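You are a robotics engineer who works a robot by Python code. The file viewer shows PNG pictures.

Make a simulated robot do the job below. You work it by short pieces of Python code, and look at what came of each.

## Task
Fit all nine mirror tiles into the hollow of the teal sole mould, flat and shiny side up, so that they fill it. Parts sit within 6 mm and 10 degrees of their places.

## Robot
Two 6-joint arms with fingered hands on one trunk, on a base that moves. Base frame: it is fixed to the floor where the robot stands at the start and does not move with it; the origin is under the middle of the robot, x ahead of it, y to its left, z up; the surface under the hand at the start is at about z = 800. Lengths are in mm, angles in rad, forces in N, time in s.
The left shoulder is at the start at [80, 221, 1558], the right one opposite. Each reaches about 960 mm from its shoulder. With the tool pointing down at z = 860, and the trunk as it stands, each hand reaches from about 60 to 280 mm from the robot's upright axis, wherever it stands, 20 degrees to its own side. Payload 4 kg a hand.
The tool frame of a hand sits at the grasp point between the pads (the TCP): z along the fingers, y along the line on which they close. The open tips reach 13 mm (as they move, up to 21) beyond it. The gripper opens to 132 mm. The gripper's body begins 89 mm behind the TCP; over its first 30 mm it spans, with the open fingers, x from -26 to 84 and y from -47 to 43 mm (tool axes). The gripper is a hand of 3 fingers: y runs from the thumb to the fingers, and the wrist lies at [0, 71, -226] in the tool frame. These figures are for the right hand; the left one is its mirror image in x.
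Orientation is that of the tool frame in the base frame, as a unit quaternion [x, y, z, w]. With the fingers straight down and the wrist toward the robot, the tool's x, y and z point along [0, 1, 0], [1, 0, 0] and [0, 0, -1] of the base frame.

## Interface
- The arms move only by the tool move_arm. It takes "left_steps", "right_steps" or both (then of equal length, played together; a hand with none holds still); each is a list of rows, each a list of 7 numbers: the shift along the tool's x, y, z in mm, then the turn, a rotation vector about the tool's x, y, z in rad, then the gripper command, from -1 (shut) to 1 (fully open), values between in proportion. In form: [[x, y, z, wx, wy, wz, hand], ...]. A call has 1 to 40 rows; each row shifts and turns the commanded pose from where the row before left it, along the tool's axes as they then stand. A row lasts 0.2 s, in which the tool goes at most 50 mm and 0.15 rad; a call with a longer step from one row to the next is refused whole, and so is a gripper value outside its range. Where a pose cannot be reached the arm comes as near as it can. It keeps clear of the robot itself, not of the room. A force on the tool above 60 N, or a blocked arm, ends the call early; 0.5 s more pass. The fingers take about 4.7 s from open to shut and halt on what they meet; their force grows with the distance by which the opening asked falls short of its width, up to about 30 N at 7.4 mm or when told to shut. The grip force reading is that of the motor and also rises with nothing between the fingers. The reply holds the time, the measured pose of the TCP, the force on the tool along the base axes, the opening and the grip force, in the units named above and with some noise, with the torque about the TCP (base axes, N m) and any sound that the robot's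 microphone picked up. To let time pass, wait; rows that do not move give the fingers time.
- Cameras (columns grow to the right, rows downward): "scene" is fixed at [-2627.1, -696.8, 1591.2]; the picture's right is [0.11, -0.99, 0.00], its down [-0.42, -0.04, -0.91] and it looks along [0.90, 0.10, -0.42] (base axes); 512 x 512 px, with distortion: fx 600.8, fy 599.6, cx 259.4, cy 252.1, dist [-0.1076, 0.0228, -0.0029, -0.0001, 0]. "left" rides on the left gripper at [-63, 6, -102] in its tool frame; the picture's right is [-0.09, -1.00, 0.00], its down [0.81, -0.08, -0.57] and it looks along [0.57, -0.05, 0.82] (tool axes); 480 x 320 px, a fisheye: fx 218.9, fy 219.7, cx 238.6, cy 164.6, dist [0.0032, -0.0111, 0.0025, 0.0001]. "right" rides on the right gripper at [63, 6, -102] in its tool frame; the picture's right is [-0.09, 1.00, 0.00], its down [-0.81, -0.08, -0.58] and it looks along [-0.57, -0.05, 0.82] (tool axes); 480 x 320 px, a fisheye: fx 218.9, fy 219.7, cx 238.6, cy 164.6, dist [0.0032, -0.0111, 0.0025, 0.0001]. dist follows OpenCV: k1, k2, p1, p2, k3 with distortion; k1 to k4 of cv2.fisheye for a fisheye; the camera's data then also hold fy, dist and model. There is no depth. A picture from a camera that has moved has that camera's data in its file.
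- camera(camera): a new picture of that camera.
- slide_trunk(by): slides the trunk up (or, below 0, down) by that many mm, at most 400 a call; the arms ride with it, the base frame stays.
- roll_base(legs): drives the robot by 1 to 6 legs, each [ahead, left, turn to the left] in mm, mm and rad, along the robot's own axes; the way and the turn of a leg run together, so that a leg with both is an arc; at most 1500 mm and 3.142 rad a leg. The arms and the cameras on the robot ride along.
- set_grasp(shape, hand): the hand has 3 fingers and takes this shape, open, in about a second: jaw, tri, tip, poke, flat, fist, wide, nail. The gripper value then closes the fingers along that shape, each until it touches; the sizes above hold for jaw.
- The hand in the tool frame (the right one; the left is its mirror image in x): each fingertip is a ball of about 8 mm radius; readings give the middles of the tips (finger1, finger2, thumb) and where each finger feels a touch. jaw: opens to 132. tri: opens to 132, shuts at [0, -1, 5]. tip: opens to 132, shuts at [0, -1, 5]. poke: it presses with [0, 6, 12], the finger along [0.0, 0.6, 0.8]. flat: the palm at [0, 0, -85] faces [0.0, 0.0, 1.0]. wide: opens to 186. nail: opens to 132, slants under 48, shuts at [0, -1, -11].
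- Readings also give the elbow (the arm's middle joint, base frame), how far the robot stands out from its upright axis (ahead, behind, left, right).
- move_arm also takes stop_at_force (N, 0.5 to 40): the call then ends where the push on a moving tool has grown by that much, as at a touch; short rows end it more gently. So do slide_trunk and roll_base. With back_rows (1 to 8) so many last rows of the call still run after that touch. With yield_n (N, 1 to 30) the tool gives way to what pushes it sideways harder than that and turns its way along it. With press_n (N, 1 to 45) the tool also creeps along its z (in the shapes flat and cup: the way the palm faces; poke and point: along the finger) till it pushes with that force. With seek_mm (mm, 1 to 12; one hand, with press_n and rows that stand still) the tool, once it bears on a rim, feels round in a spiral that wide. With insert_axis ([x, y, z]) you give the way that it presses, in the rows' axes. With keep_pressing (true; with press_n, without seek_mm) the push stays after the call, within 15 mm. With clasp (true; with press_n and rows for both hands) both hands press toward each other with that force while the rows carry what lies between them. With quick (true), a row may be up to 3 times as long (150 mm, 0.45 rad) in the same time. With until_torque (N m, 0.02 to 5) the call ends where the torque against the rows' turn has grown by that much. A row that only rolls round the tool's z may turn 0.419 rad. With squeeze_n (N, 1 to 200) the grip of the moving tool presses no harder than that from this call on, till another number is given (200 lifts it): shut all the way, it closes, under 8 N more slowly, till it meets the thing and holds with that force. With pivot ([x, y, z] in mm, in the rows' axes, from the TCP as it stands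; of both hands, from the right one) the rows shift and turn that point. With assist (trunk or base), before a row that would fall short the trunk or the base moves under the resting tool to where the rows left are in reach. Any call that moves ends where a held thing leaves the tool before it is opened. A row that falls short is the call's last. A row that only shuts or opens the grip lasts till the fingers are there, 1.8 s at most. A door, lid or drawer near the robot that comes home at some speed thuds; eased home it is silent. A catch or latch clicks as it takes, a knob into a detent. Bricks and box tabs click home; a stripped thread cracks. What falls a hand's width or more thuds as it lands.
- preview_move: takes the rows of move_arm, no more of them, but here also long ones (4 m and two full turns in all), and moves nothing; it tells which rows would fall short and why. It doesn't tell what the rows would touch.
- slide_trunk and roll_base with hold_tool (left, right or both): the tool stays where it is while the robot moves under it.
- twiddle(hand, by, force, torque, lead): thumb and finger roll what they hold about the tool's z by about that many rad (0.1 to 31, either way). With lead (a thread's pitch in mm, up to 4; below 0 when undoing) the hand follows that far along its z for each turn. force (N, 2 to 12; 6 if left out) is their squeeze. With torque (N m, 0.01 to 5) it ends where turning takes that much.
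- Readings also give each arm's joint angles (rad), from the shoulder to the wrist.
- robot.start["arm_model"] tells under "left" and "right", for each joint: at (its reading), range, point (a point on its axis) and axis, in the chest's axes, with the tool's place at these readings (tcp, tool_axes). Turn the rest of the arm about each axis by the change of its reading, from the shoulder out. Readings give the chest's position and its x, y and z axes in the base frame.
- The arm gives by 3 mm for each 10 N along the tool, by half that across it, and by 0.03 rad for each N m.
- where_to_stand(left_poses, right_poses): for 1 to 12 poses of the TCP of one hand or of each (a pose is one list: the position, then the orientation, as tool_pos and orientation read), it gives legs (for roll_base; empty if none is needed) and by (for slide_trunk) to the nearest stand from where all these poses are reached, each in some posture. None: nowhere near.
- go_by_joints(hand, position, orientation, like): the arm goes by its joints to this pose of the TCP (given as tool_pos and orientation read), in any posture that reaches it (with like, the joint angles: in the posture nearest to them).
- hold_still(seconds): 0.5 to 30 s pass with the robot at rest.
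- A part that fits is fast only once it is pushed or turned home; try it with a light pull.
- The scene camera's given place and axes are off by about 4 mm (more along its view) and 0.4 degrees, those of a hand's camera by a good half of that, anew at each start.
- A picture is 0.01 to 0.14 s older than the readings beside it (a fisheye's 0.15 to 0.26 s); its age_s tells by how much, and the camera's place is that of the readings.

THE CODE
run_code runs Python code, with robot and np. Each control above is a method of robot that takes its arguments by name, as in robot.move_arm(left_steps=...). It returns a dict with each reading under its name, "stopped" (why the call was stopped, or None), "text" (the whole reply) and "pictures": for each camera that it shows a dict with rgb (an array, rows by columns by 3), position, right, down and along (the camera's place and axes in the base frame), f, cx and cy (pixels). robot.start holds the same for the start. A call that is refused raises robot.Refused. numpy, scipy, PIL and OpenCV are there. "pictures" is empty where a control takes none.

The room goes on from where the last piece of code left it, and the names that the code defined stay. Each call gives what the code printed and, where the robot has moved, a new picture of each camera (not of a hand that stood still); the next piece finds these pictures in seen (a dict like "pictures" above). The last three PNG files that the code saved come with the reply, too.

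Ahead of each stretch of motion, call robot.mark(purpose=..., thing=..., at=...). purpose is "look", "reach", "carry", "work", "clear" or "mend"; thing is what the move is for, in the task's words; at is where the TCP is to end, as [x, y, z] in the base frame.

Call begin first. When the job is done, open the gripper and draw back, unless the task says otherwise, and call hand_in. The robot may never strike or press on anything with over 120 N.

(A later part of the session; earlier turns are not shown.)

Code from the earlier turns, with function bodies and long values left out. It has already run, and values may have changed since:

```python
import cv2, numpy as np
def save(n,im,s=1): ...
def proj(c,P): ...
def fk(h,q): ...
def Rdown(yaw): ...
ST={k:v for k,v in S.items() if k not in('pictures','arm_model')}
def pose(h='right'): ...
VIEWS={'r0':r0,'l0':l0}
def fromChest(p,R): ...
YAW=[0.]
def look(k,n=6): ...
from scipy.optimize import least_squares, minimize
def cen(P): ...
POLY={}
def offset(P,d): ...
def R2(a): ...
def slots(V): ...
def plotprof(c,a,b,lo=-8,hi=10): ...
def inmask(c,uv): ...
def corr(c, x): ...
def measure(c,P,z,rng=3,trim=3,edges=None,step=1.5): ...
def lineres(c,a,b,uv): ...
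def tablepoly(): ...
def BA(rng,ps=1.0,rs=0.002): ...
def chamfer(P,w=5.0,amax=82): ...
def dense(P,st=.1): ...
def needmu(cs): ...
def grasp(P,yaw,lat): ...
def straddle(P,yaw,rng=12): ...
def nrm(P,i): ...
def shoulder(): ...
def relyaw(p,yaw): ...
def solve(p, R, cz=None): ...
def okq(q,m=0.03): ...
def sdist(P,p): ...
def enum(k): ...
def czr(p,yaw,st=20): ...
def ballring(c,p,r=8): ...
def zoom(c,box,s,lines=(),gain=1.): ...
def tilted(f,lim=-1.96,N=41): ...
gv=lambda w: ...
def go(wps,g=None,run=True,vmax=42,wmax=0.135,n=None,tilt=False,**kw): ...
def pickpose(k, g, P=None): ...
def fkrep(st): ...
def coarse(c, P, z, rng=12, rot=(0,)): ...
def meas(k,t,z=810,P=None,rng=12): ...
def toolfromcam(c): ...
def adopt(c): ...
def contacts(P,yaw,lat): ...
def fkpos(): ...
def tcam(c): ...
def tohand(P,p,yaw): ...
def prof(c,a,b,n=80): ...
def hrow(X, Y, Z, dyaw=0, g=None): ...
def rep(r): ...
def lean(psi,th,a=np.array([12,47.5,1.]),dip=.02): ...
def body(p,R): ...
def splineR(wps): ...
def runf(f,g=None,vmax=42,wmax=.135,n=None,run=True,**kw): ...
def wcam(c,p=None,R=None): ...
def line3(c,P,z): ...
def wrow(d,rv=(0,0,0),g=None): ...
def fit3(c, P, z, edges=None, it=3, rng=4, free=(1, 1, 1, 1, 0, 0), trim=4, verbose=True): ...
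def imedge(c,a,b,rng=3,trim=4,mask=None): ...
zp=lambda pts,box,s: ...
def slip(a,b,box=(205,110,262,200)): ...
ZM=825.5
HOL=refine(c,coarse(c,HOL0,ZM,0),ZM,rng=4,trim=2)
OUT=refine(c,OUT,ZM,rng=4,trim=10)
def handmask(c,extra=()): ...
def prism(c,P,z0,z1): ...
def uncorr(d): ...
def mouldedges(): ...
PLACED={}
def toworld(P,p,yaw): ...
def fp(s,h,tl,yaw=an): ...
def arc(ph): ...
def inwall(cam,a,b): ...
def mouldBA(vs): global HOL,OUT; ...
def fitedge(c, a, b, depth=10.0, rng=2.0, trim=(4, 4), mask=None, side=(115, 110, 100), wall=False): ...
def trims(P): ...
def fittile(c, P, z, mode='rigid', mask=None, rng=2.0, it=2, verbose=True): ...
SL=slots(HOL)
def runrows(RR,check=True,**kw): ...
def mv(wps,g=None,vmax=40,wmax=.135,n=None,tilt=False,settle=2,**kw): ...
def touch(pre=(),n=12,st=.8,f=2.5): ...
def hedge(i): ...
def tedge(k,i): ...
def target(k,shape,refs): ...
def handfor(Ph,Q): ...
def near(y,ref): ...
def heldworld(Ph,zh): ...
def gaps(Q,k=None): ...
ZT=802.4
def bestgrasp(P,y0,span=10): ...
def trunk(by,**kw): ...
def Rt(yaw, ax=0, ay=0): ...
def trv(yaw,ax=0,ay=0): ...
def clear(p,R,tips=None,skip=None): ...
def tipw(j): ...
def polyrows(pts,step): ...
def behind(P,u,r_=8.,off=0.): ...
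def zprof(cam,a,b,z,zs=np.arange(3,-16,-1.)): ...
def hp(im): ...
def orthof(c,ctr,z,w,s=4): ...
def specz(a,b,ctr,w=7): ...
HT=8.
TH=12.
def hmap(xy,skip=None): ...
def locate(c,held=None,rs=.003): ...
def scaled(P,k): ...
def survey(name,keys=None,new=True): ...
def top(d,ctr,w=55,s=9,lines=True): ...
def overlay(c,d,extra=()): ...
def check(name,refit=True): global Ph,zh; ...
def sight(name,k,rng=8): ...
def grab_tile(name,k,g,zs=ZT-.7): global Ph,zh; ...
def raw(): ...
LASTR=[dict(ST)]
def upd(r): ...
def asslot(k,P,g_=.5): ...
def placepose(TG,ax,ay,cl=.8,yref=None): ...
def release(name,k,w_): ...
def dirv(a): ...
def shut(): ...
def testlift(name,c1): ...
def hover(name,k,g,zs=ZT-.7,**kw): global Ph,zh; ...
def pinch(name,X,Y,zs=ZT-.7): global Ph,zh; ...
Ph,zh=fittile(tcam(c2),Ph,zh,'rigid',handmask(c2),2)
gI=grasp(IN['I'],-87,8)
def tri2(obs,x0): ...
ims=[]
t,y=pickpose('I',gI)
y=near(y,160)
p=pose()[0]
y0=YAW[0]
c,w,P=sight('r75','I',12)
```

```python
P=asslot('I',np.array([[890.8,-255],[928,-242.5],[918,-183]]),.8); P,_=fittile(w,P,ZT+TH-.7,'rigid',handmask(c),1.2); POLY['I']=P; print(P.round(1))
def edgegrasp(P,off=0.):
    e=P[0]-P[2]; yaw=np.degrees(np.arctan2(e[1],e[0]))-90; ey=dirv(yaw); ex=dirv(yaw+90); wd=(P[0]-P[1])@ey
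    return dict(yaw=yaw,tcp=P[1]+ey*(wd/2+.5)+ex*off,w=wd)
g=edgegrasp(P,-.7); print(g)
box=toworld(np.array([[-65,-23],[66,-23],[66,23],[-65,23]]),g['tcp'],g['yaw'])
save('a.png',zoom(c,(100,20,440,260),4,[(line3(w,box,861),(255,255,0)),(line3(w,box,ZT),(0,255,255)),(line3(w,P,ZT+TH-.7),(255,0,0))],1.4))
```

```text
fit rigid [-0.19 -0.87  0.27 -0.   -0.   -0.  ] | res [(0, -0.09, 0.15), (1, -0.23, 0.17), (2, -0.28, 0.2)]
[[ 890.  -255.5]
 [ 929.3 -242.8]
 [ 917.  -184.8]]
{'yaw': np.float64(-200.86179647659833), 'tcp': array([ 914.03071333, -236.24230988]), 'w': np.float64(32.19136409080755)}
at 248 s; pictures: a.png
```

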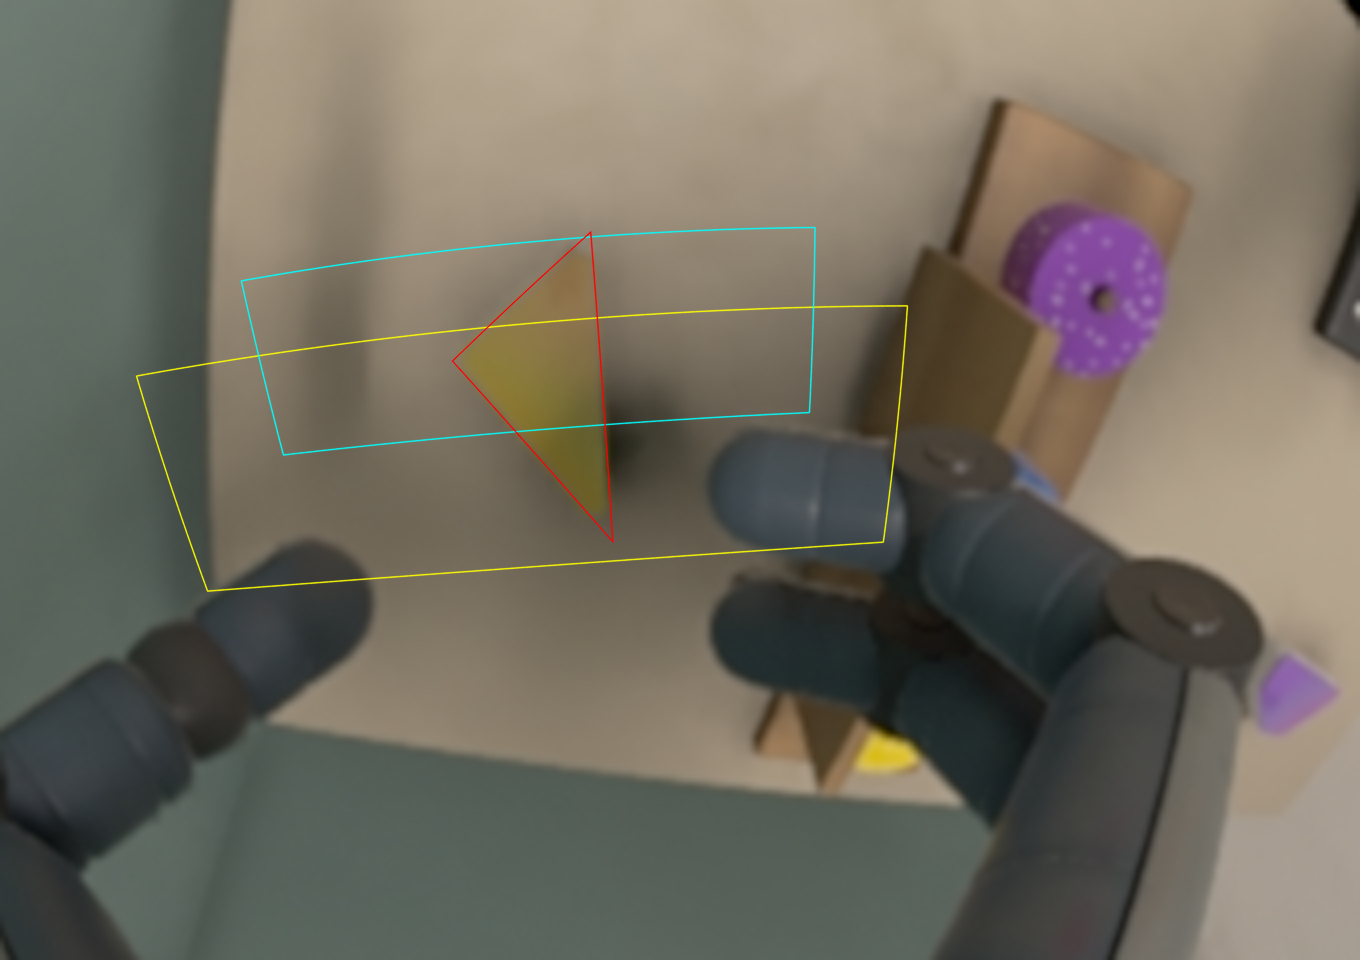

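```python
robot.mark(purpose='reach',thing='gold triangular mirror tile',at=[*g['tcp'].round(1).tolist(),799.])
X,Y=hover('r76','I',g,vmax=14)
```

```text
t 249.6 stopped: None | pos [ 913.8 -235.3  814.9] yaw 159.5 z [-0.005  0.007 -1.   ] F [0.4, 0.4, 0.3] open 43.4 grip 0.0 chest [92.4, -49.7, 1219.3]
  tips [[11.0, 30.1, -9.8], [-12.0, 28.9, -9.0], [-0.3, -31.1, -12.4]] touch None fk [ 910.9 -233.7 -400.7] []
  fit rigid [-0.43  0.05 -0.07 -0.    0.    0.  ] | res [(0, -0.12, 0.12), (1, -0.34, 0.12), (2, -0.7, 0.14)]
  fit z [-0.26 -1.1  -0.15 -2.1  -0.   -0.  ] | res [(0, -0.0, 0.12), (1, -0.0, 0.12), (2, -0.01, 0.13)]
  left to go -1.0 1.4
at 250 s; pictures: scene, right, a.png
```

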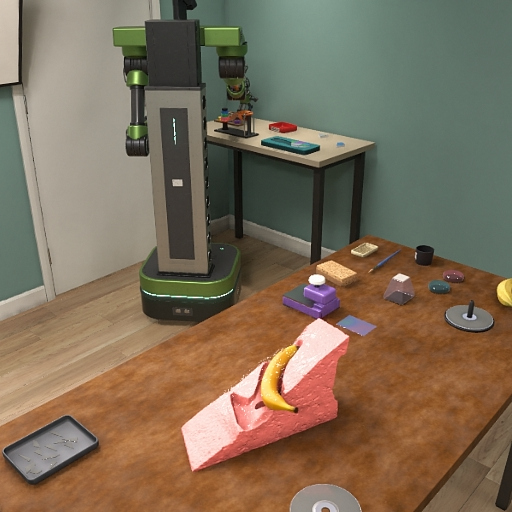

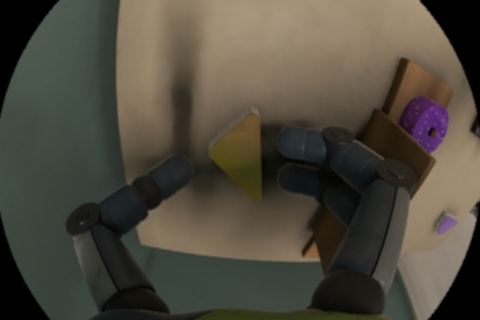

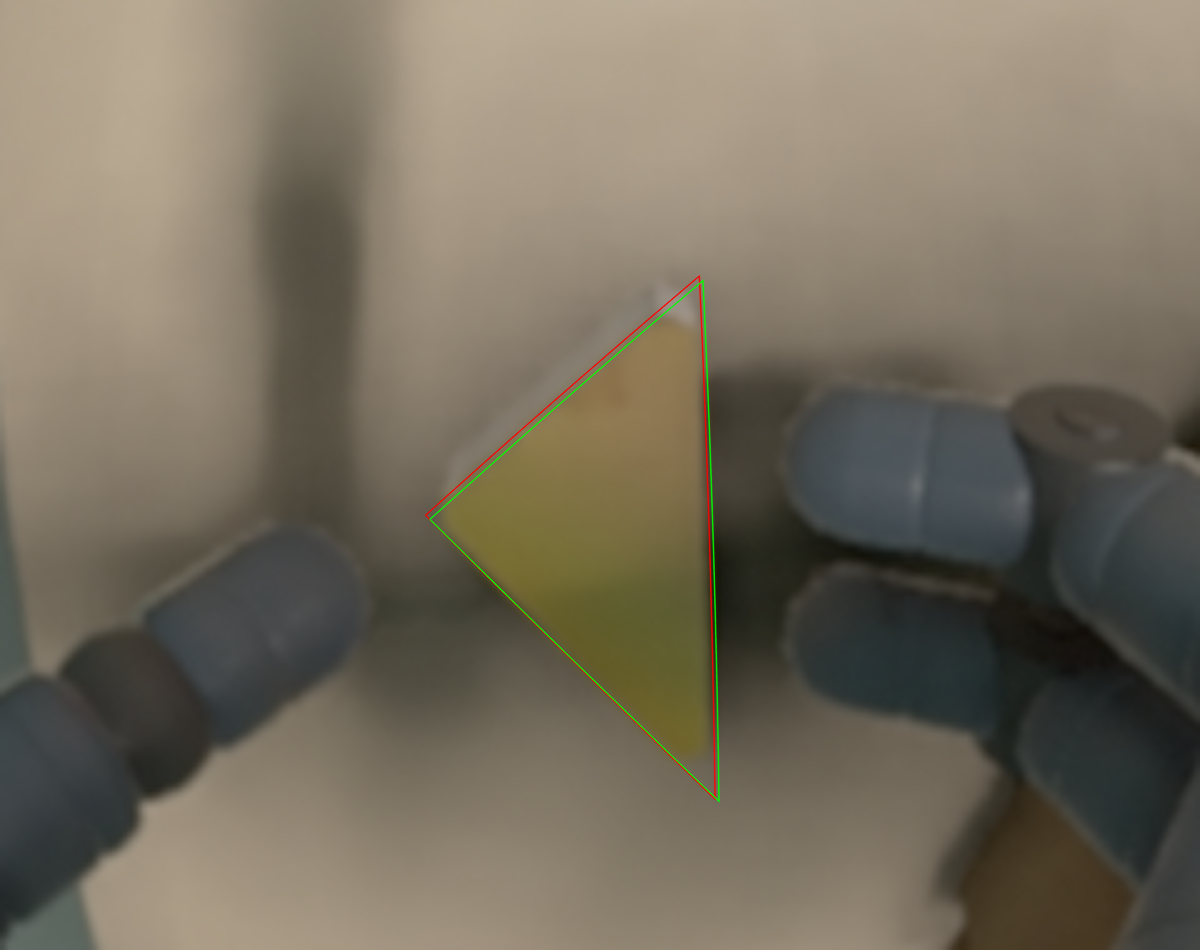

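```python
X,Y=-1.2,.7; h=pose()[0][2]-(ZT-.7-2.6)-3
touch([hrow(X*.7,Y*.7,-h*.15),hrow(X*.3,Y*.3,-h*.45),hrow(0,0,-h*.4)],n=14)
c=look('r77'); tc=tcam(c); m=handmask(c)
Ph,zh=fittile(tc,Ph-[X,Y+1],14,'z',m,2.5,3); print(Ph.round(1),zh)
def ballring(tc,ctr,r):
    v=ctr-np.array(tc['position']); v/=np.linalg.norm(v); a=np.cross(v,[1,0,0]); a/=np.linalg.norm(a); b=np.cross(v,a); s=np.linspace(0,6.283,40)[:,None]; return proj(tc,ctr+r*(np.cos(s)*a+np.sin(s)*b))
tips=[np.array([t[1],t[0],-t[2]]) for t in ST['right_fingertips']]
save('a.png',zoom(c,(140,80,340,230),6,[(line3(tc,Ph,zh),(255,0,0))]+[(ballring(tc,t,r),(0,255,0)) for t,r in zip(tips,(7.9,7.9,9.2))]+[(proj(tc,np.c_[np.linspace(-40,40,30),np.zeros(30),np.full(30,zh)]),(255,255,0))],1.5))
```

```text
t 252.4 stopped: stopped in row 12 (right hand): the force on the tool changed by as much as was asked; the commanded pose now lies on the row's line, as far along as the tool got | pos [ 914.8 -238.4  799.4] yaw 159.5 z [-0.003  0.005 -1.   ] F [0.6, -0.2, 1.3] open 43.6 grip 0.1 chest [92.2, -49.6, 1219.3]
  tips [[11.0, 30.1, -9.8], [-12.0, 28.9, -9.0], [-0.3, -31.1, -12.4]] touch [None, None, [4.7, -30.9, -1.3]] fk [ 912.8 -235.5 -416. ] []
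  fit z [ 0.09 -2.01 -0.27 -0.11 -0.    0.  ] | res [(0, -0.01, 0.13), (1, -0.01, 0.1), (2, -0.02, 0.11)]
[[ 16.5  24. ]
 [-16.2  -1.3]
 [ 15.  -51.7]] 13.885691473990205
at 252 s; pictures: scene, right, a.png
```

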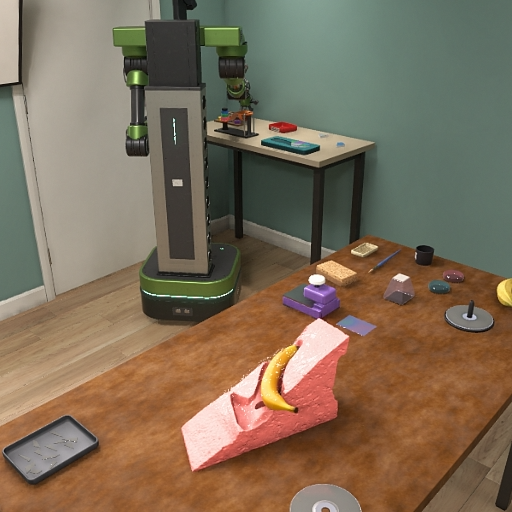

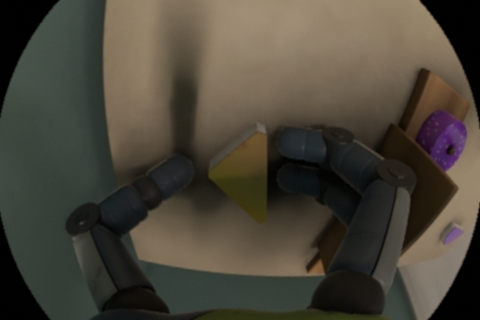

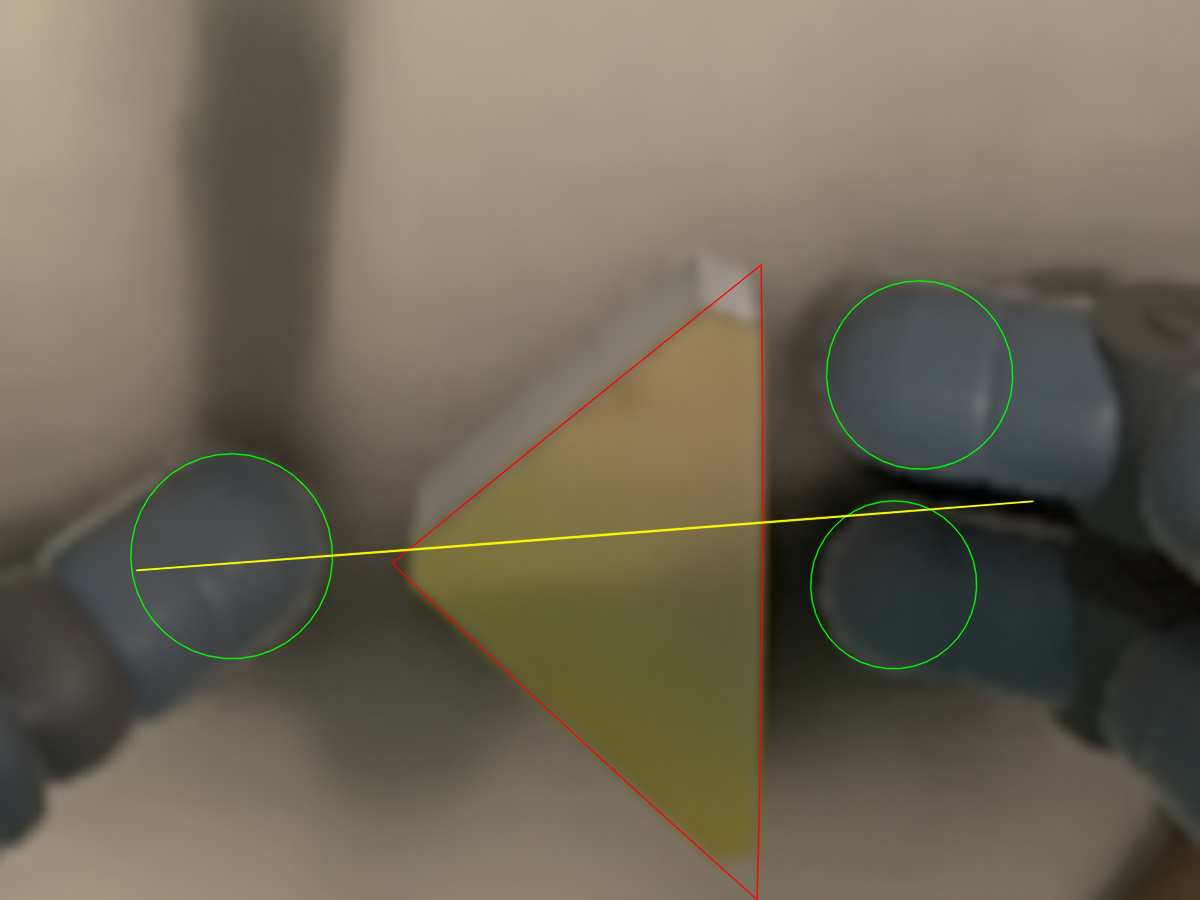

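```python
runrows([hrow(0,-1.1,.7),hrow(0,-1.1,0),hrow(0,0,0),hrow(0,0,0)])
c=look('r78'); tc=tcam(c); m=handmask(c)
Ph,zh=fittile(tc,Ph+[0,2],13.5,'z',m,2.,3); print(Ph.round(1),zh)
if abs(Ph[1,1]-.6)<1.3:
    shut(); c=look('r79'); tc=tcam(c); m=handmask(c); Ph,zh=fittile(tc,Ph,15.,'z',m,2.5,3); print(Ph.round(1),zh)
tips=[np.array([t[1],t[0],-t[2]]) for t in ST['right_fingertips']]
save('a.png',zoom(c,(140,80,340,230),6,[(line3(tc,Ph,zh),(255,0,0))]+[(ballring(tc,t,r),(0,255,0)) for t,r in zip(tips,(7.9,7.9,9.2))],1.5))
```

```text
t 253.4 stopped: None | pos [ 915.  -235.5  797.3] yaw 159.5 z [-0.003  0.005 -1.   ] F [0.3, -0.5, 0.7] open 42.9 grip 0.0 chest [92.3, -49.6, 1219.3]
  tips [[11.0, 30.1, -9.8], [-12.0, 28.9, -9.0], [0.2, -29.5, -11.9]] touch [None, None, [3.9, -29.1, -1.0]] fk [ 912.3 -233.6 -417.2] []
  fit z [-0.63  0.38  0.08  0.26 -0.    0.  ] | res [(0, -0.01, 0.14), (1, -0.01, 0.1), (2, -0.04, 0.13)]
[[ 15.8  26.4]
 [-16.8   1. ]
 [ 14.6 -49.3]] 13.762633514191416
t 255.8 stopped: None | pos [ 915.9 -235.   798.3] yaw 159.3 z [ 0.003  0.007 -1.   ] F [0.9, -0.7, 2.9] open 27.6 grip 4.9 chest [92.1, -49.6, 1219.4]
  tips [[12.0, 21.3, -11.1], [-11.6, 21.3, -11.1], [0.6, -23.2, -13.7]] touch [[10.6, 14.4, -10.7], [-11.7, 15.5, -11.0], [-0.6, -18.2, -9.3]] fk [ 914.1 -233.5 -416.9] []
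  fit z [-1.2  -0.12  1.11 -0.38 -0.    0.  ] | res [(0, -0.0, 0.14), (1, -0.0, 0.1), (2, -0.01, 0.09)]
[[ 13.1  26.7]
 [-18.4  -0. ]
 [ 15.2 -48.9]] 14.618672257652511
at 256 s; pictures: scene, right, a.png
```

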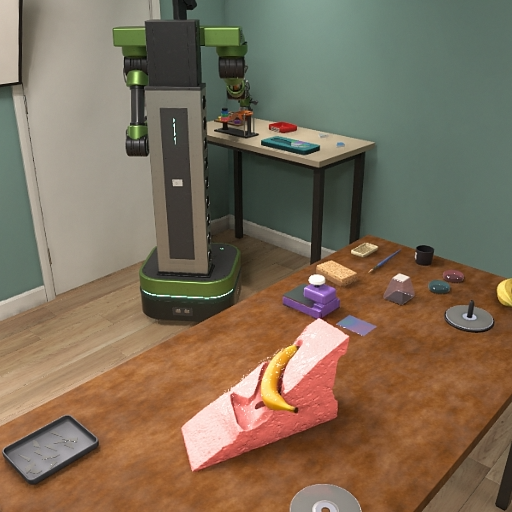

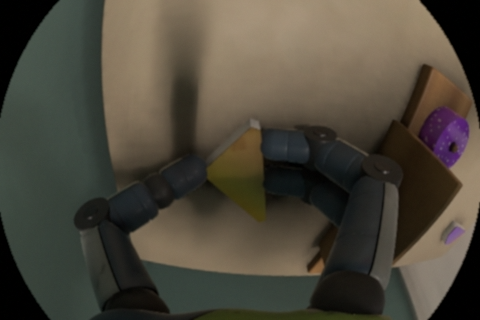

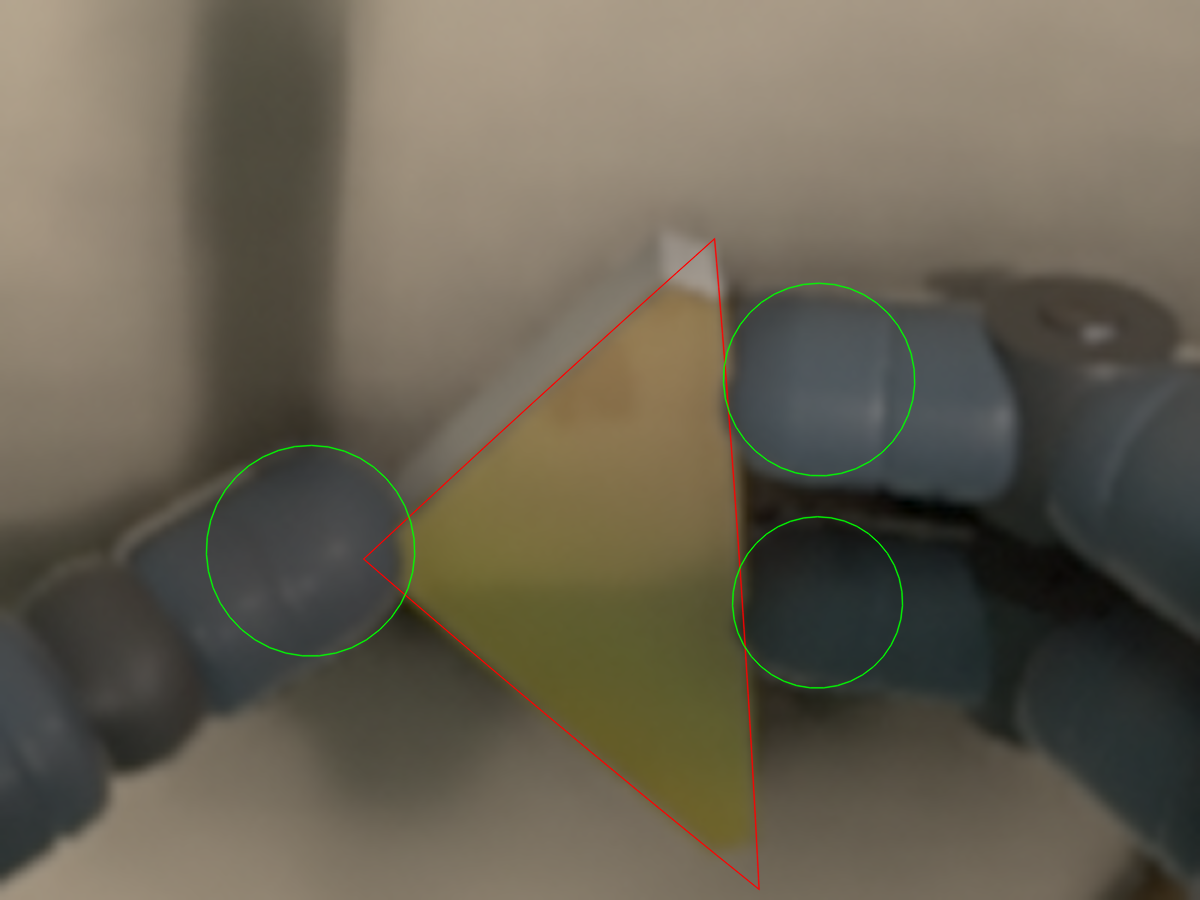

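```python
zh=15.3; Ph,_=fittile(tc,Ph,zh,'free',m,1.5,3)
robot.mark(purpose='carry',thing='gold triangular mirror tile',at=[307.,-526.,827.])
c2=testlift('r80',c)
Ph,zh=fittile(tcam(c2),Ph,zh,'rigid',handmask(c2),1.5)
LINE=(PLACED['C'][0],PLACED['D'][1])
for g1,g2 in [(1.8,1.8),(2,2.5),(1.5,2.5),(2.5,.5)]:
    TG=target('I',Ph,[(1,hedge(1),g1),(2,LINE,g2)]); print(gaps(TG))
TG=target('I',Ph,[(1,hedge(1),1.8),(2,LINE,2.4)])
for ax,ay in [(0,0),(-7,0),(-9,0)]:
    p,y=placepose(TG,ax,ay,.8,-87); print([[cz for cz in range(1400,1590,10) if okq(solve(p+[0,0,dz],Rt(y,ax,ay),cz))][:1] for dz in (0,15,40)])
```

```text
fit free <50> 42.9 <96> 57.9 <34> 75.6  area 1235 | res [(0, 0.0, 0.14), (1, -0.0, 0.1), (2, -0.0, 0.09)]
t 257.0 stopped: None | pos [ 915.1 -234.3  806.1] yaw 159.4 z [-0.001  0.009 -1.   ] F [-0.3, 0.7, -0.3] open 27.5 grip 4.9 chest [92.5, -49.7, 1219.3]
  tips [[12.0, 21.3, -11.1], [-11.6, 21.3, -11.1], [0.6, -23.2, -13.7]] touch [[10.9, 13.5, -11.1], [-12.1, 14.6, -11.6], [-1.4, -16.3, -12.7]] fk [ 912.2 -232.1 -408.5] []
  fit rigid [ 0.    0.19 -0.05  0.    0.    0.  ] | res [(0, 0.01, 0.09), (1, 0.0, 0.1), (2, 0.01, 0.09)]
  fit rigid [ 0.    0.18 -0.04  0.    0.    0.  ] | res [(0, 0.01, 0.09), (1, 0.0, 0.1), (2, 0.01, 0.09)]
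target shift [ 0.66 -1.42 -0.33] res [-0.01  0.01  0.01 -0.01]
{'h1': 1.8, 'h8': 5.8, 'C': 1.7, 'H': 5.8, 'D': 1.8}
target shift [ 2.02 -0.68 -0.33] res [-0.01  0.01  0.01 -0.01]
{'h1': 2.0, 'h8': 4.8, 'C': 2.4, 'H': 6.5, 'D': 2.5}
target shift [ 1.13 -0.71 -0.33] res [-0.01  0.01  0.01 -0.01]
{'h1': 1.5, 'h8': 5.5, 'C': 2.4, 'H': 6.5, 'D': 2.5}
target shift [ 0.04 -2.74 -0.33] res [-0.01  0.01  0.01 -0.01]
{'h1': 2.5, 'h8': 5.9, 'C': 0.4, 'H': 4.5, 'D': 0.5}
target shift [ 1.52 -0.8  -0.33] res [-0.01  0.01  0.01 -0.01]
place [ 306.8 -527.4  831.1] yaw -88.5 tip clear [ 0.8  0.8 10.1] corner heights [8.9 8.9 8.9]
[[1560], [1570], []]
place [ 306.8 -528.1  828.6] yaw -88.4 tip clear [0.8 0.8 4.7] corner heights [8.1 4.1 8.1]
[[1520], [1540], [1560]]
place [ 306.8 -528.3  827.9] yaw -88.4 tip clear [0.8 0.8 3.1] corner heights [7.9 2.8 7.9]
[[1510], [1530], [1550]]
at 257 s; pictures: scene, right, a.png
```

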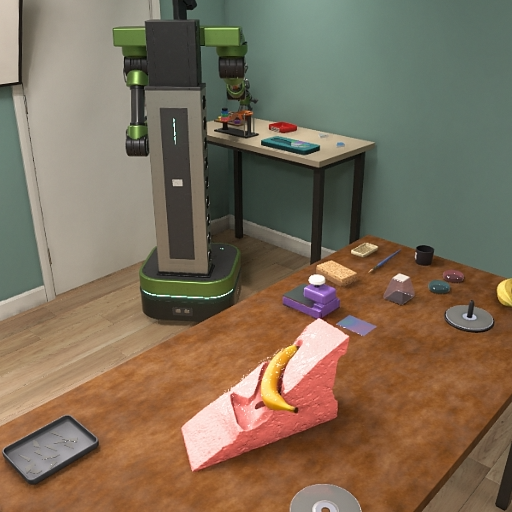

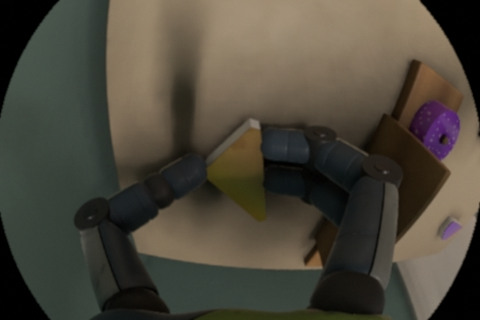

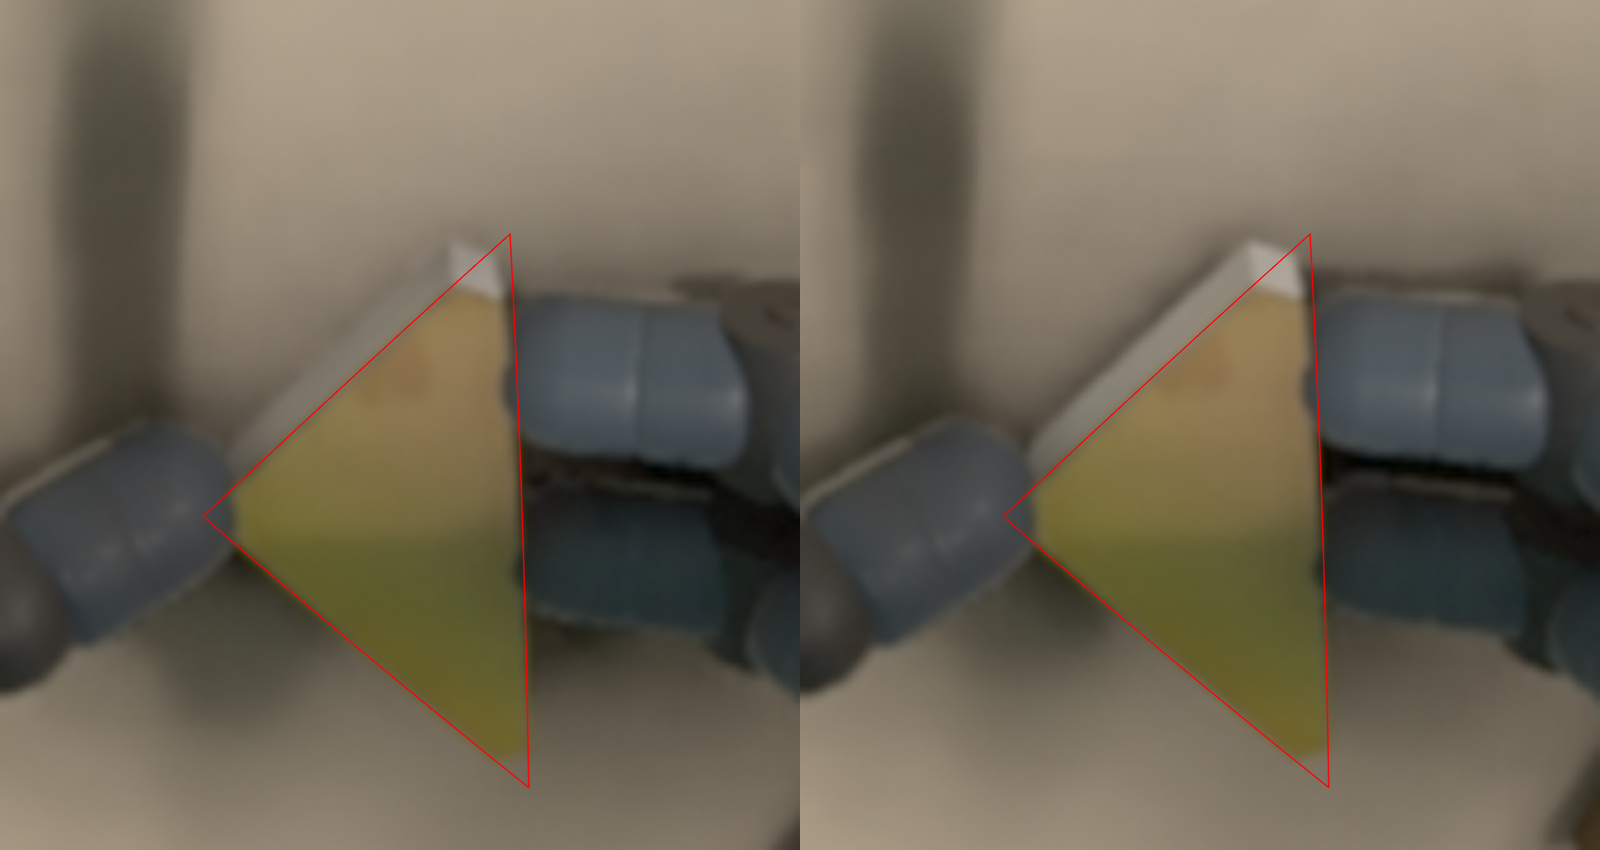

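```python
TG=target('I',Ph,[(1,hedge(1),2.7),(2,LINE,2.0)]); AX,AY=-9.5,0; p,y=placepose(TG,AX,AY,.8,-87)
robot.mark(purpose='carry',thing='gold triangular mirror tile',at=p.round(1).tolist())
trunk(338)
mv([((620,-400,1030),50),((p[0]+22,p[1]+8,p[2]+48),y+14,trv(y,AX,AY)),((p[0],p[1],p[2]+15),y,trv(y,AX,AY))],tilt=True,wmax=.142)
c,tc,d,e,th=check('r81')
```

```text
target shift [ 2.54 -1.17 -0.33] res [-0.01  0.01  0.01 -0.01]
place [ 307.8 -528.7  827.7] yaw -88.4 tip clear [0.8 0.8 2.7] corner heights [7.8 2.5 7.9]
t 261.7 stopped: None | pos [ 915.4 -235.  1143.9] yaw 159.4 z [ 0.    0.01 -1.  ] F [0.5, 0.0, -0.9] open 27.5 grip 4.8 chest [94.2, -50.2, 1557.0]
  tips [[12.0, 21.3, -11.1], [-11.6, 21.3, -11.1], [0.6, -23.2, -13.7]] touch [[10.6, 13.9, -11.0], [-12.3, 15.6, -11.4], [-1.4, -15.0, -13.1]] fk [ 911.3 -232.  -408.9] []
tilt max 0.44 ends 0.0 0.0
t 269.4 stopped: None | pos [ 306.4 -528.8  846.3] yaw -88.3 z [ 0.005 -0.171 -0.985] F [0.2, 1.0, 0.8] open 27.6 grip 4.9 chest [91.1, -51.4, 1557.2]
  tips [[12.0, 21.3, -11.1], [-11.6, 21.3, -11.1], [-0.2, -22.2, -12.1]] touch [[10.6, 15.0, -10.8], [-12.4, 14.9, -10.8], [-1.0, -16.8, -11.6]] fk [ 305.7 -528.7 -708.8] []
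located: edges 11 med 0.16 tool [ 303.4  -529.98  846.28] yaw -88.35 [ 0.006  -0.1714 -0.9852] vs reading [-3.  -1.2 -0. ]
  fit rigid [ 0.45 -0.54  0.13  0.    0.   -0.  ] | res [(0, 0.04, 0.09), (1, 0.05, 0.1), (2, 0.07, 0.09)]
  to target [4.98 1.73] turn -0.35 bottom over rim [26.6 21.  26.6] {'h1': 1.3, 'C': 0.3, 'H': 4.5, 'D': 0.8} tip clear [19.5 19.5 19.7]
at 269 s; pictures: scene, right, left, a.png
```

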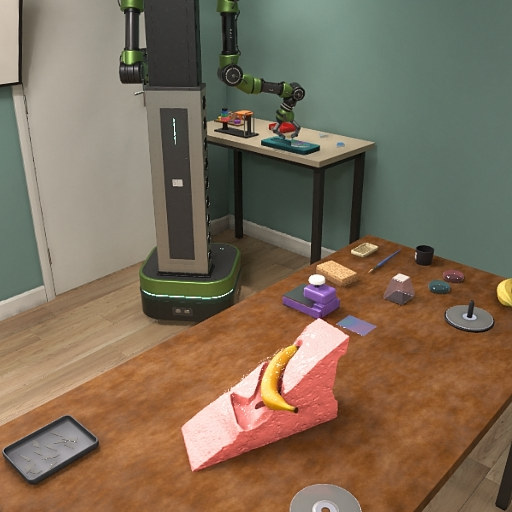

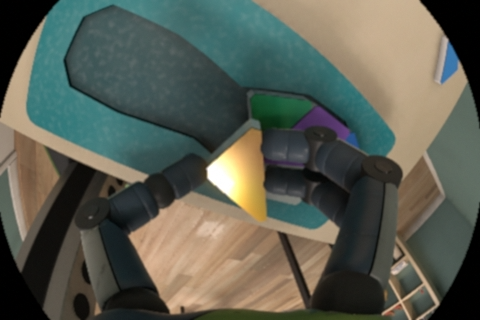

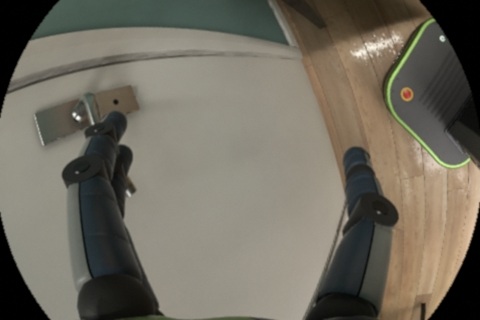

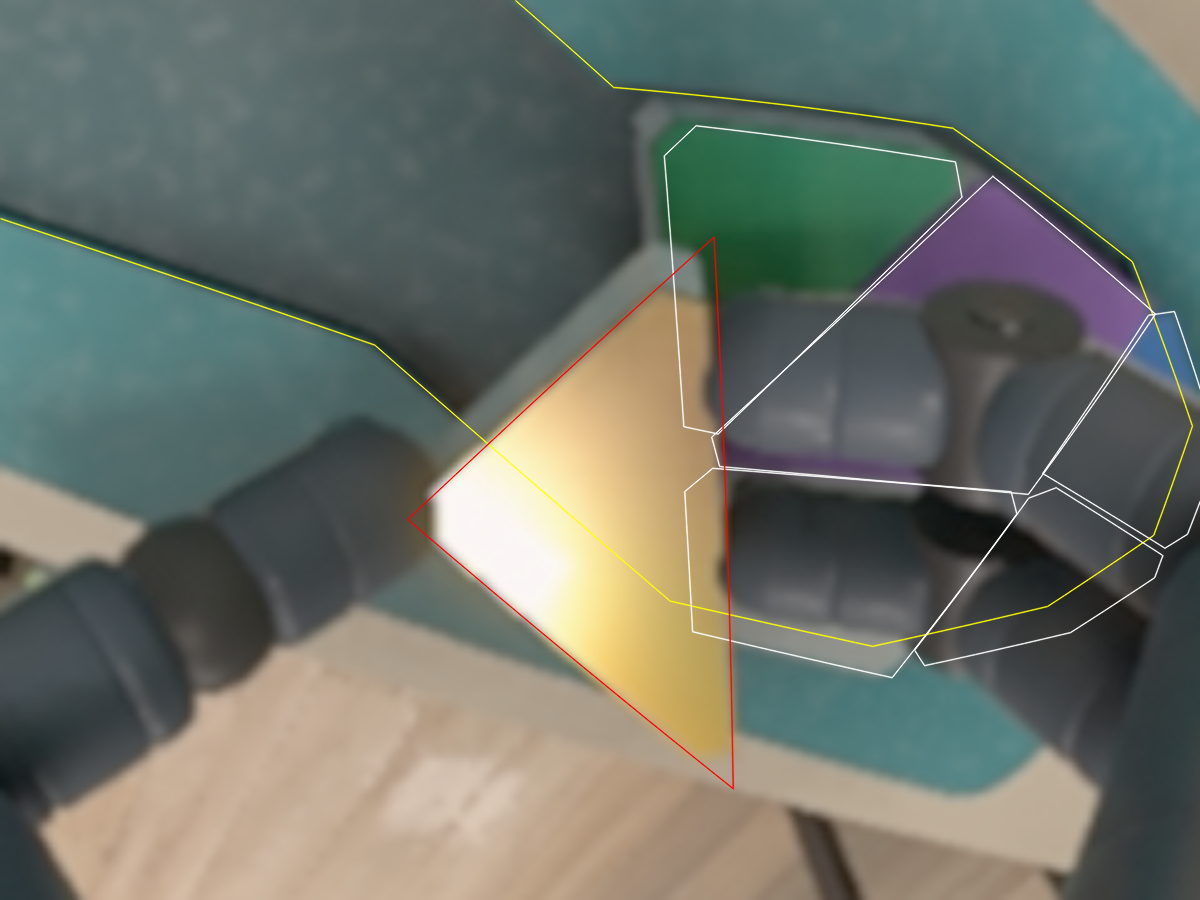

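```python
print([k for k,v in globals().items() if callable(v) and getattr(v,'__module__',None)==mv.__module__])
HOL0,OUT0=HOL.copy(),OUT.copy()
vs=[k for k in VIEWS if 'M' in VIEWS[k]]; print(vs)
```

```text
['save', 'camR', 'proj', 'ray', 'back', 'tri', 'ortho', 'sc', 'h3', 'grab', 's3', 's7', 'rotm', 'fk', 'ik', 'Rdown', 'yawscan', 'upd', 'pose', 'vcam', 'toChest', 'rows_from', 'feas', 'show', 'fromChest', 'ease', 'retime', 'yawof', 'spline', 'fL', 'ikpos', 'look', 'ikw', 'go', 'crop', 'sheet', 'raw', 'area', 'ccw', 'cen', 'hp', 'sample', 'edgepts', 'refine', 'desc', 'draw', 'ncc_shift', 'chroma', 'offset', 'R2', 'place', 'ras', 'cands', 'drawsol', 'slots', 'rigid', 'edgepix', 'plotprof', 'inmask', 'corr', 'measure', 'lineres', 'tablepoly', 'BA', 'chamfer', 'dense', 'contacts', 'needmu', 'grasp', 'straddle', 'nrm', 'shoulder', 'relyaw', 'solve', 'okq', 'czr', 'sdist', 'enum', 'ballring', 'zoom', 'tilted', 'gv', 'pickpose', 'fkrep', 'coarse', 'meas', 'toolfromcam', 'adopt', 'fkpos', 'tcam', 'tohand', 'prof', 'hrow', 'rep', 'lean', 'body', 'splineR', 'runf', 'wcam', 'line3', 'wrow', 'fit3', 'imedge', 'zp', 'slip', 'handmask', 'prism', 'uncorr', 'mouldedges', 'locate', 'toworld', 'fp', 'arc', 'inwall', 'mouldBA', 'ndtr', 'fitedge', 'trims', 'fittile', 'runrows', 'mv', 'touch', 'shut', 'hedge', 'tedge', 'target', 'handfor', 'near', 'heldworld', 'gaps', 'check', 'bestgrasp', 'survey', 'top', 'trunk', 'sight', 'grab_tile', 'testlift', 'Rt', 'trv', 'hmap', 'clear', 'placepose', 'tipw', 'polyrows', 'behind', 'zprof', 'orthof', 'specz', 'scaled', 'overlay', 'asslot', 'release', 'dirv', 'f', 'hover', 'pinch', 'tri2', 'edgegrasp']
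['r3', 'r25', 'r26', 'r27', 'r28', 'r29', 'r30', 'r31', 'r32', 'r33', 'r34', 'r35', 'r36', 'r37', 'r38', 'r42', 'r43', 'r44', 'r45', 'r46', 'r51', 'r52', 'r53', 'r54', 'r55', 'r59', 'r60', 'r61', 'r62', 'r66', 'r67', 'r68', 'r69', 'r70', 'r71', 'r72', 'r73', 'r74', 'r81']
at 269 s; pictures: none, as the robot has not moved
```

```python
SL0={k:v.copy() for k,v in SL.items()}
mouldBA(['r3','r25','r30','r38','r42','r46','r51','r55','r59','r62','r66','r68','r70','r74','r81'])
print(HOL.round(1).tolist())
d=VIEWS['r81']['cam']
save('a.png',zoom(VIEWS['r81'],(20,0,420,240),3,[(line3(d,HOL,ZM),(255,255,0))]+[(line3(d,chamfer(P,5,88),ZM+HT),(255,255,255)) for P in PLACED.values()],1.5))
```

```text
r3 h0:-0.05 h1:-0.03 h2:-0.08 h3:-0.05 h4:-0.01 h5:0.02 h6:0.10 h7:-0.10 h8:-0.32 h9:-0.10 h10:-0.05 h11:0.06 h12:0.07 h13:-0.08 h14:-0.01 o0:0.09 o1:0.04 o2:0.15 o3:0.03
r25 h3:0.03 h4:-0.00 h5:0.00 h6:-0.03 h7:-0.01 h8:0.07 h9:0.11 h10:-0.12 o1:-0.03 o2:0.90 o3:-0.15
r30 h1:-0.00 h2:0.03 h3:-0.00 h4:0.01 h5:0.00 h6:-0.01 h7:0.02 h8:0.05 o1:-0.08 o2:-0.03 o3:-0.10
r38 h0:0.09 h1:-0.02 h5:-0.02 h6:0.02 h7:0.03 h8:0.01 h9:0.06 h10:-0.12 h11:0.02 h12:0.02 h13:-0.01 h14:-0.09 o1:0.00 o2:-0.03 o3:0.08
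r42 h1:-0.01 h2:0.03 h6:-0.02 h7:0.02 h8:-0.00 h9:-0.03 h10:0.02 h12:-0.01 h13:0.00 h14:-0.03 o0:0.02 o2:0.02 o3:-0.09
r46 h0:-0.03 h1:0.01 h2:0.00 h7:0.01 h8:0.02 h9:-0.04 h10:0.04 h11:-0.10 h12:0.00 h13:0.05 h14:-0.02 o0:0.03 o1:0.07 o2:0.03 o3:-0.02
r51 h0:0.02 h1:-0.01 h8:0.02 h9:0.02 o0:-0.04 o1:-0.06 o3:0.04
r55 h1:-0.09 h7:-0.01 h8:0.02 h9:-0.07 o0:0.01 o1:0.13 o3:0.11
r59 h1:0.00 h8:-0.01 h9:0.01 o0:-0.08 o1:0.00 o3:0.06
r62 h1:-0.00 h8:-0.01 h9:-0.00 o0:-0.05 o1:0.08 o3:0.04
r66 h0:0.03 h1:-0.01 h10:-0.02 h11:0.06 h12:0.00 h13:-0.03 h14:0.02 o0:-0.01 o1:-0.07 o2:0.02 o3:-0.05
r68 h0:-0.01 h1:0.00 h10:0.01 h11:0.04 h12:0.00 h13:-0.02 h14:0.03 o0:-0.01 o1:-0.09 o2:-0.06 o3:-0.01
r70 h0:0.00 h1:0.03 h9:0.09 h10:0.01 h11:-0.01 o0:0.00 o1:-0.10 o3:-0.06
r74 h8:0.66 h9:-0.00 h10:0.00 o0:0.00 o1:-0.01 o3:0.03
r81 h0:-0.06 h1:0.09 h9:-0.00 h10:0.08 h11:-0.05 h12:-0.05 h13:0.09 h14:0.01 o1:0.05 o2:-0.09 o3:-0.08
[[ 1.368 -0.221 -0.604 -0.001 -0.002 -0.002]
 [-0.657  0.995  0.485 -0.004  0.002 -0.003]
 [-0.14  -0.288 -0.29  -0.005  0.002  0.   ]
 [ 1.516 -1.565  0.74  -0.003 -0.005  0.013]
 [ 1.168  0.375 -0.43  -0.003 -0.001 -0.006]
 [ 2.671  0.132  1.777  0.001 -0.004  0.003]
 [-0.161  0.519  0.594 -0.003  0.002 -0.001]
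 [ 0.159 -0.836  1.345 -0.    -0.002  0.002]
 [-1.987  1.912 -1.436 -0.005  0.001 -0.003]
 [ 0.655  0.182  1.098 -0.004  0.001 -0.004]
 [ 1.441  1.615  0.132 -0.    -0.007  0.   ]
 [ 0.53  -0.727  0.33  -0.002 -0.003 -0.004]
 [-1.093  0.714  0.443 -0.002 -0.001 -0.002]
 [-0.886 -0.007  0.03  -0.003  0.    -0.002]
 [ 1.057  2.006  1.082  0.     0.001 -0.001]]
[[ 0.1  0.4  0.6  0.6  0.7  0.7  0.7  0.9  0.9  0.9  1.3  0.5  0.5  0.3  0.3]
 [-0.   0.4  0.4  0.2  0.4 -0.1  0.   0.2  0.3  0.7  1.   0.5  0.6  0.7  0.8]]
[[333.6, -462.2], [307.0, -506.8], [256.4, -543.8], [237.5, -579.7], [237.9, -614.7], [249.8, -636.1], [273.2, -638.2], [306.0, -617.3], [328.1, -584.0], [336.7, -539.0], [369.0, -509.8], [398.0, -472.4], [397.0, -452.8], [376.3, -433.8], [358.6, -433.5]]
at 269 s; pictures: a.png
```

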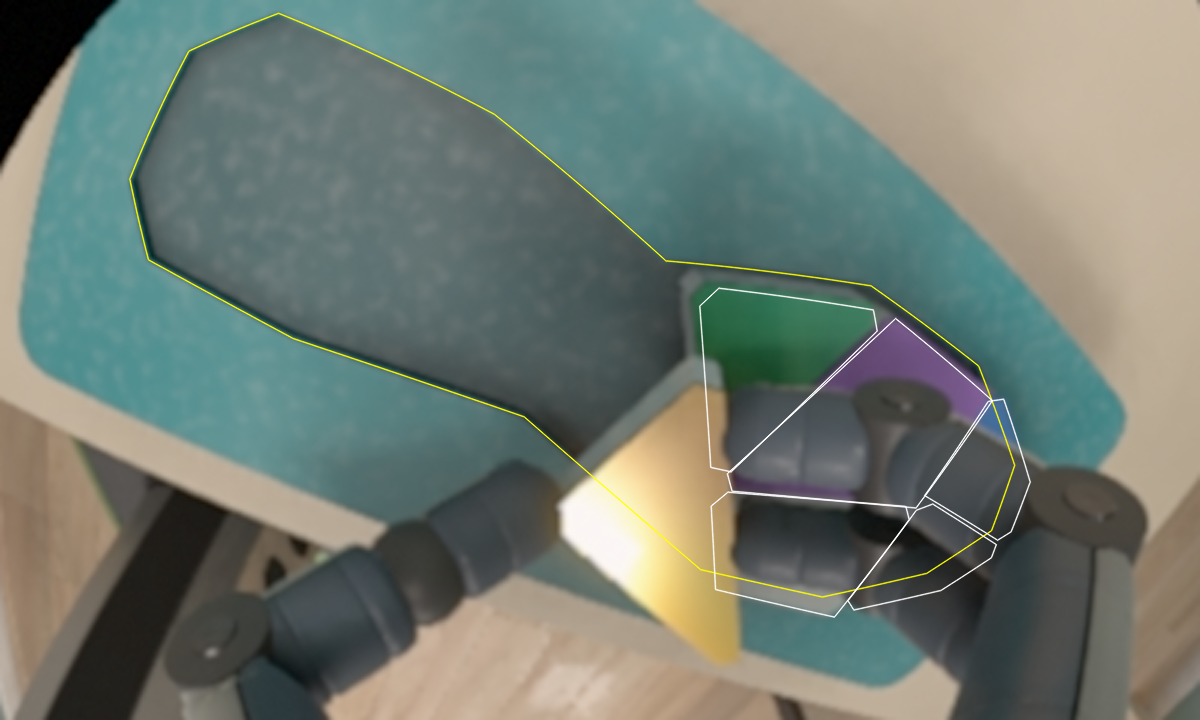

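```python
SL=slots(HOL); IN={k:offset(v,-.5) for k,v in SL.items()}
for k in PLACED: PLACED[k]=PLACED[k]+[.7,.3]
def multifit(P,views,z=None,free=False,rng=2.2,extra={}):
    z=ZM+HT if z is None else z; n=len(P); tr=trims(P); c0=cen(P)
    def mk(x):
        Q=P+x[:-1].reshape(-1,2) if free else (P-c0)@R2(x[2]/25).T+c0+x[:2]
        return np.c_[Q,np.full(n,z+x[-1])]
    x=np.zeros(2*n+1 if free else 4)
    for it in range(3):
        Q=mk(x); M=[]
        for v in views:
            cm=VIEWS[v]['cam']; m=handmask(VIEWS[v],extra.get(v,[]))
            for i in range(n):
                uv,sd=fitedge(cm,Q[i],Q[(i+1)%n],10,rng if it==0 else 1.,(tr[i],tr[(i+1)%n]),m)
                if len(uv): M.append((v,cm,i,uv,sd))
        f=lambda x:np.concatenate([lineres(cm,mk(x)[i],mk(x)[(i+1)%n],uv)/sd/2 for v,cm,i,uv,sd in M]+[x*.3])
        x=least_squares(f,x,loss='soft_l1').x
    Q=mk(x); print('multi',x.round(2),[(v,i,round(float(lineres(cm,Q[i],Q[(i+1)%n],uv).mean()),2)) for v,cm,i,uv,sd in M]); return Q[:,:2],Q[0,2]
ex={'r81':[prism(tc,offset(Ph,.7),zh,zh-TH)]}
Q,z=multifit(PLACED['D'],['r74','r81'],extra=ex); PLACED['D']=Q
Q,z=multifit(PLACED['C'],['r62','r66','r68','r70','r74','r81'],free=True,extra=ex); PLACED['C']=Q
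Q,z=multifit(PLACED['H'],['r62','r70','r74','r81'],free=True,extra=ex); PLACED['H']=Q
for k in PLACED: print(k,PLACED[k].round(1).tolist(),gaps(PLACED[k],k),(cen(PLACED[k])-cen(SL[k])).round(1))
LINE=(PLACED['C'][0],PLACED['D'][1]); TG=target('I',Ph,[(1,hedge(1),2.7),(2,LINE,2.3)]); print(gaps(TG))
c,tc,d,e,th=check('r82')
```

```text
multi [ 0.42  0.14  0.09 -0.55] [('r74', 0, 0.05), ('r74', 1, 0.15), ('r74', 2, 0.56), ('r81', 0, 0.02), ('r81', 2, -0.22)]
multi [-0.54 -0.39 -0.91  0.07 -0.41  0.08  0.32  0.42  0.05] [('r62', 0, -0.07), ('r62', 2, -0.26), ('r62', 3, -0.07), ('r66', 0, -0.37), ('r66', 1, -0.12), ('r66', 2, 0.48), ('r66', 3, -0.02), ('r68', 0, 0.38), ('r68', 1, -0.1), ('r68', 2, 0.5), ('r68', 3, 0.11), ('r70', 0, -0.06), ('r70', 1, -0.12), ('r70', 2, -0.03), ('r70', 3, -0.04), ('r74', 0, 0.06), ('r74', 1, 0.21), ('r74', 2, -1.27)]
multi [-0.46 -0.5   0.11 -1.05  0.11  0.02 -0.48 -0.44 -0.31] [('r62', 0, -0.23), ('r62', 1, -0.1), ('r62', 3, 0.02), ('r70', 0, -0.09), ('r70', 1, 0.16), ('r70', 2, 0.25), ('r70', 3, -0.33), ('r74', 0, 0.28), ('r74', 1, -0.03), ('r74', 2, -0.15), ('r74', 3, 0.47), ('r81', 1, 0.1), ('r81', 2, 1.84)]
B [[238.8, -581.0], [238.5, -615.2], [249.4, -635.6], [274.3, -601.6]] {'h3': 0.6, 'h4': 0.0, 'h5': 4.5, 'E': 0.8, 'C': -0.2, 'H': 0.4} [ 0.2 -0.7]
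E [[251.0, -635.8], [273.3, -638.1], [305.2, -618.1], [275.4, -601.4]] {'h4': 5.6, 'h5': 0.2, 'h6': -0.2, 'B': 0.9, 'C': 6.0, 'H': -1.9} [ 0.3 -0.4]
C [[256.4, -545.8], [236.7, -580.0], [271.5, -600.0], [287.5, -544.0]] {'h1': 2.7, 'h2': -0.6, 'h3': -0.9, 'B': -0.2, 'E': 6.0, 'H': -0.1, 'D': 5.6} [-0.8 -1.3]
H [[271.4, -600.0], [301.1, -618.1], [324.0, -586.0], [287.1, -544.9]] {'h6': 2.0, 'h7': 2.3, 'B': 0.2, 'E': -1.9, 'C': -0.1, 'D': 0.6} [-2.7 -1.6]
D [[325.5, -585.6], [334.4, -543.0], [287.7, -544.8]] {'h7': 5.5, 'h8': 1.6, 'C': 5.6, 'H': 0.6} [-1.6 -2.8]
target shift [ 2.54 -1.1  -0.31] res [-0.08  0.08  0.06 -0.06]
{'h1': 2.6, 'h8': 4.3, 'C': 1.8, 'H': 6.5, 'D': 2.3}
located: edges 11 med 0.10 tool [ 303.95 -529.78  846.74] yaw -88.23 [ 0.0069 -0.1716 -0.9851] vs reading [0.6 0.2 0.5]
  fit rigid [-0.   -0.04  0.01  0.    0.   -0.  ] | res [(0, 0.05, 0.09), (1, 0.04, 0.11), (2, 0.07, 0.09)]
  to target [5.11 2.11] turn -0.19 bottom over rim [27.  21.4 27. ] {'h1': 1.5, 'C': -0.1, 'H': 4.7, 'D': 0.6} tip clear [20.  19.9 20.2]
at 269 s; pictures: a.png
```

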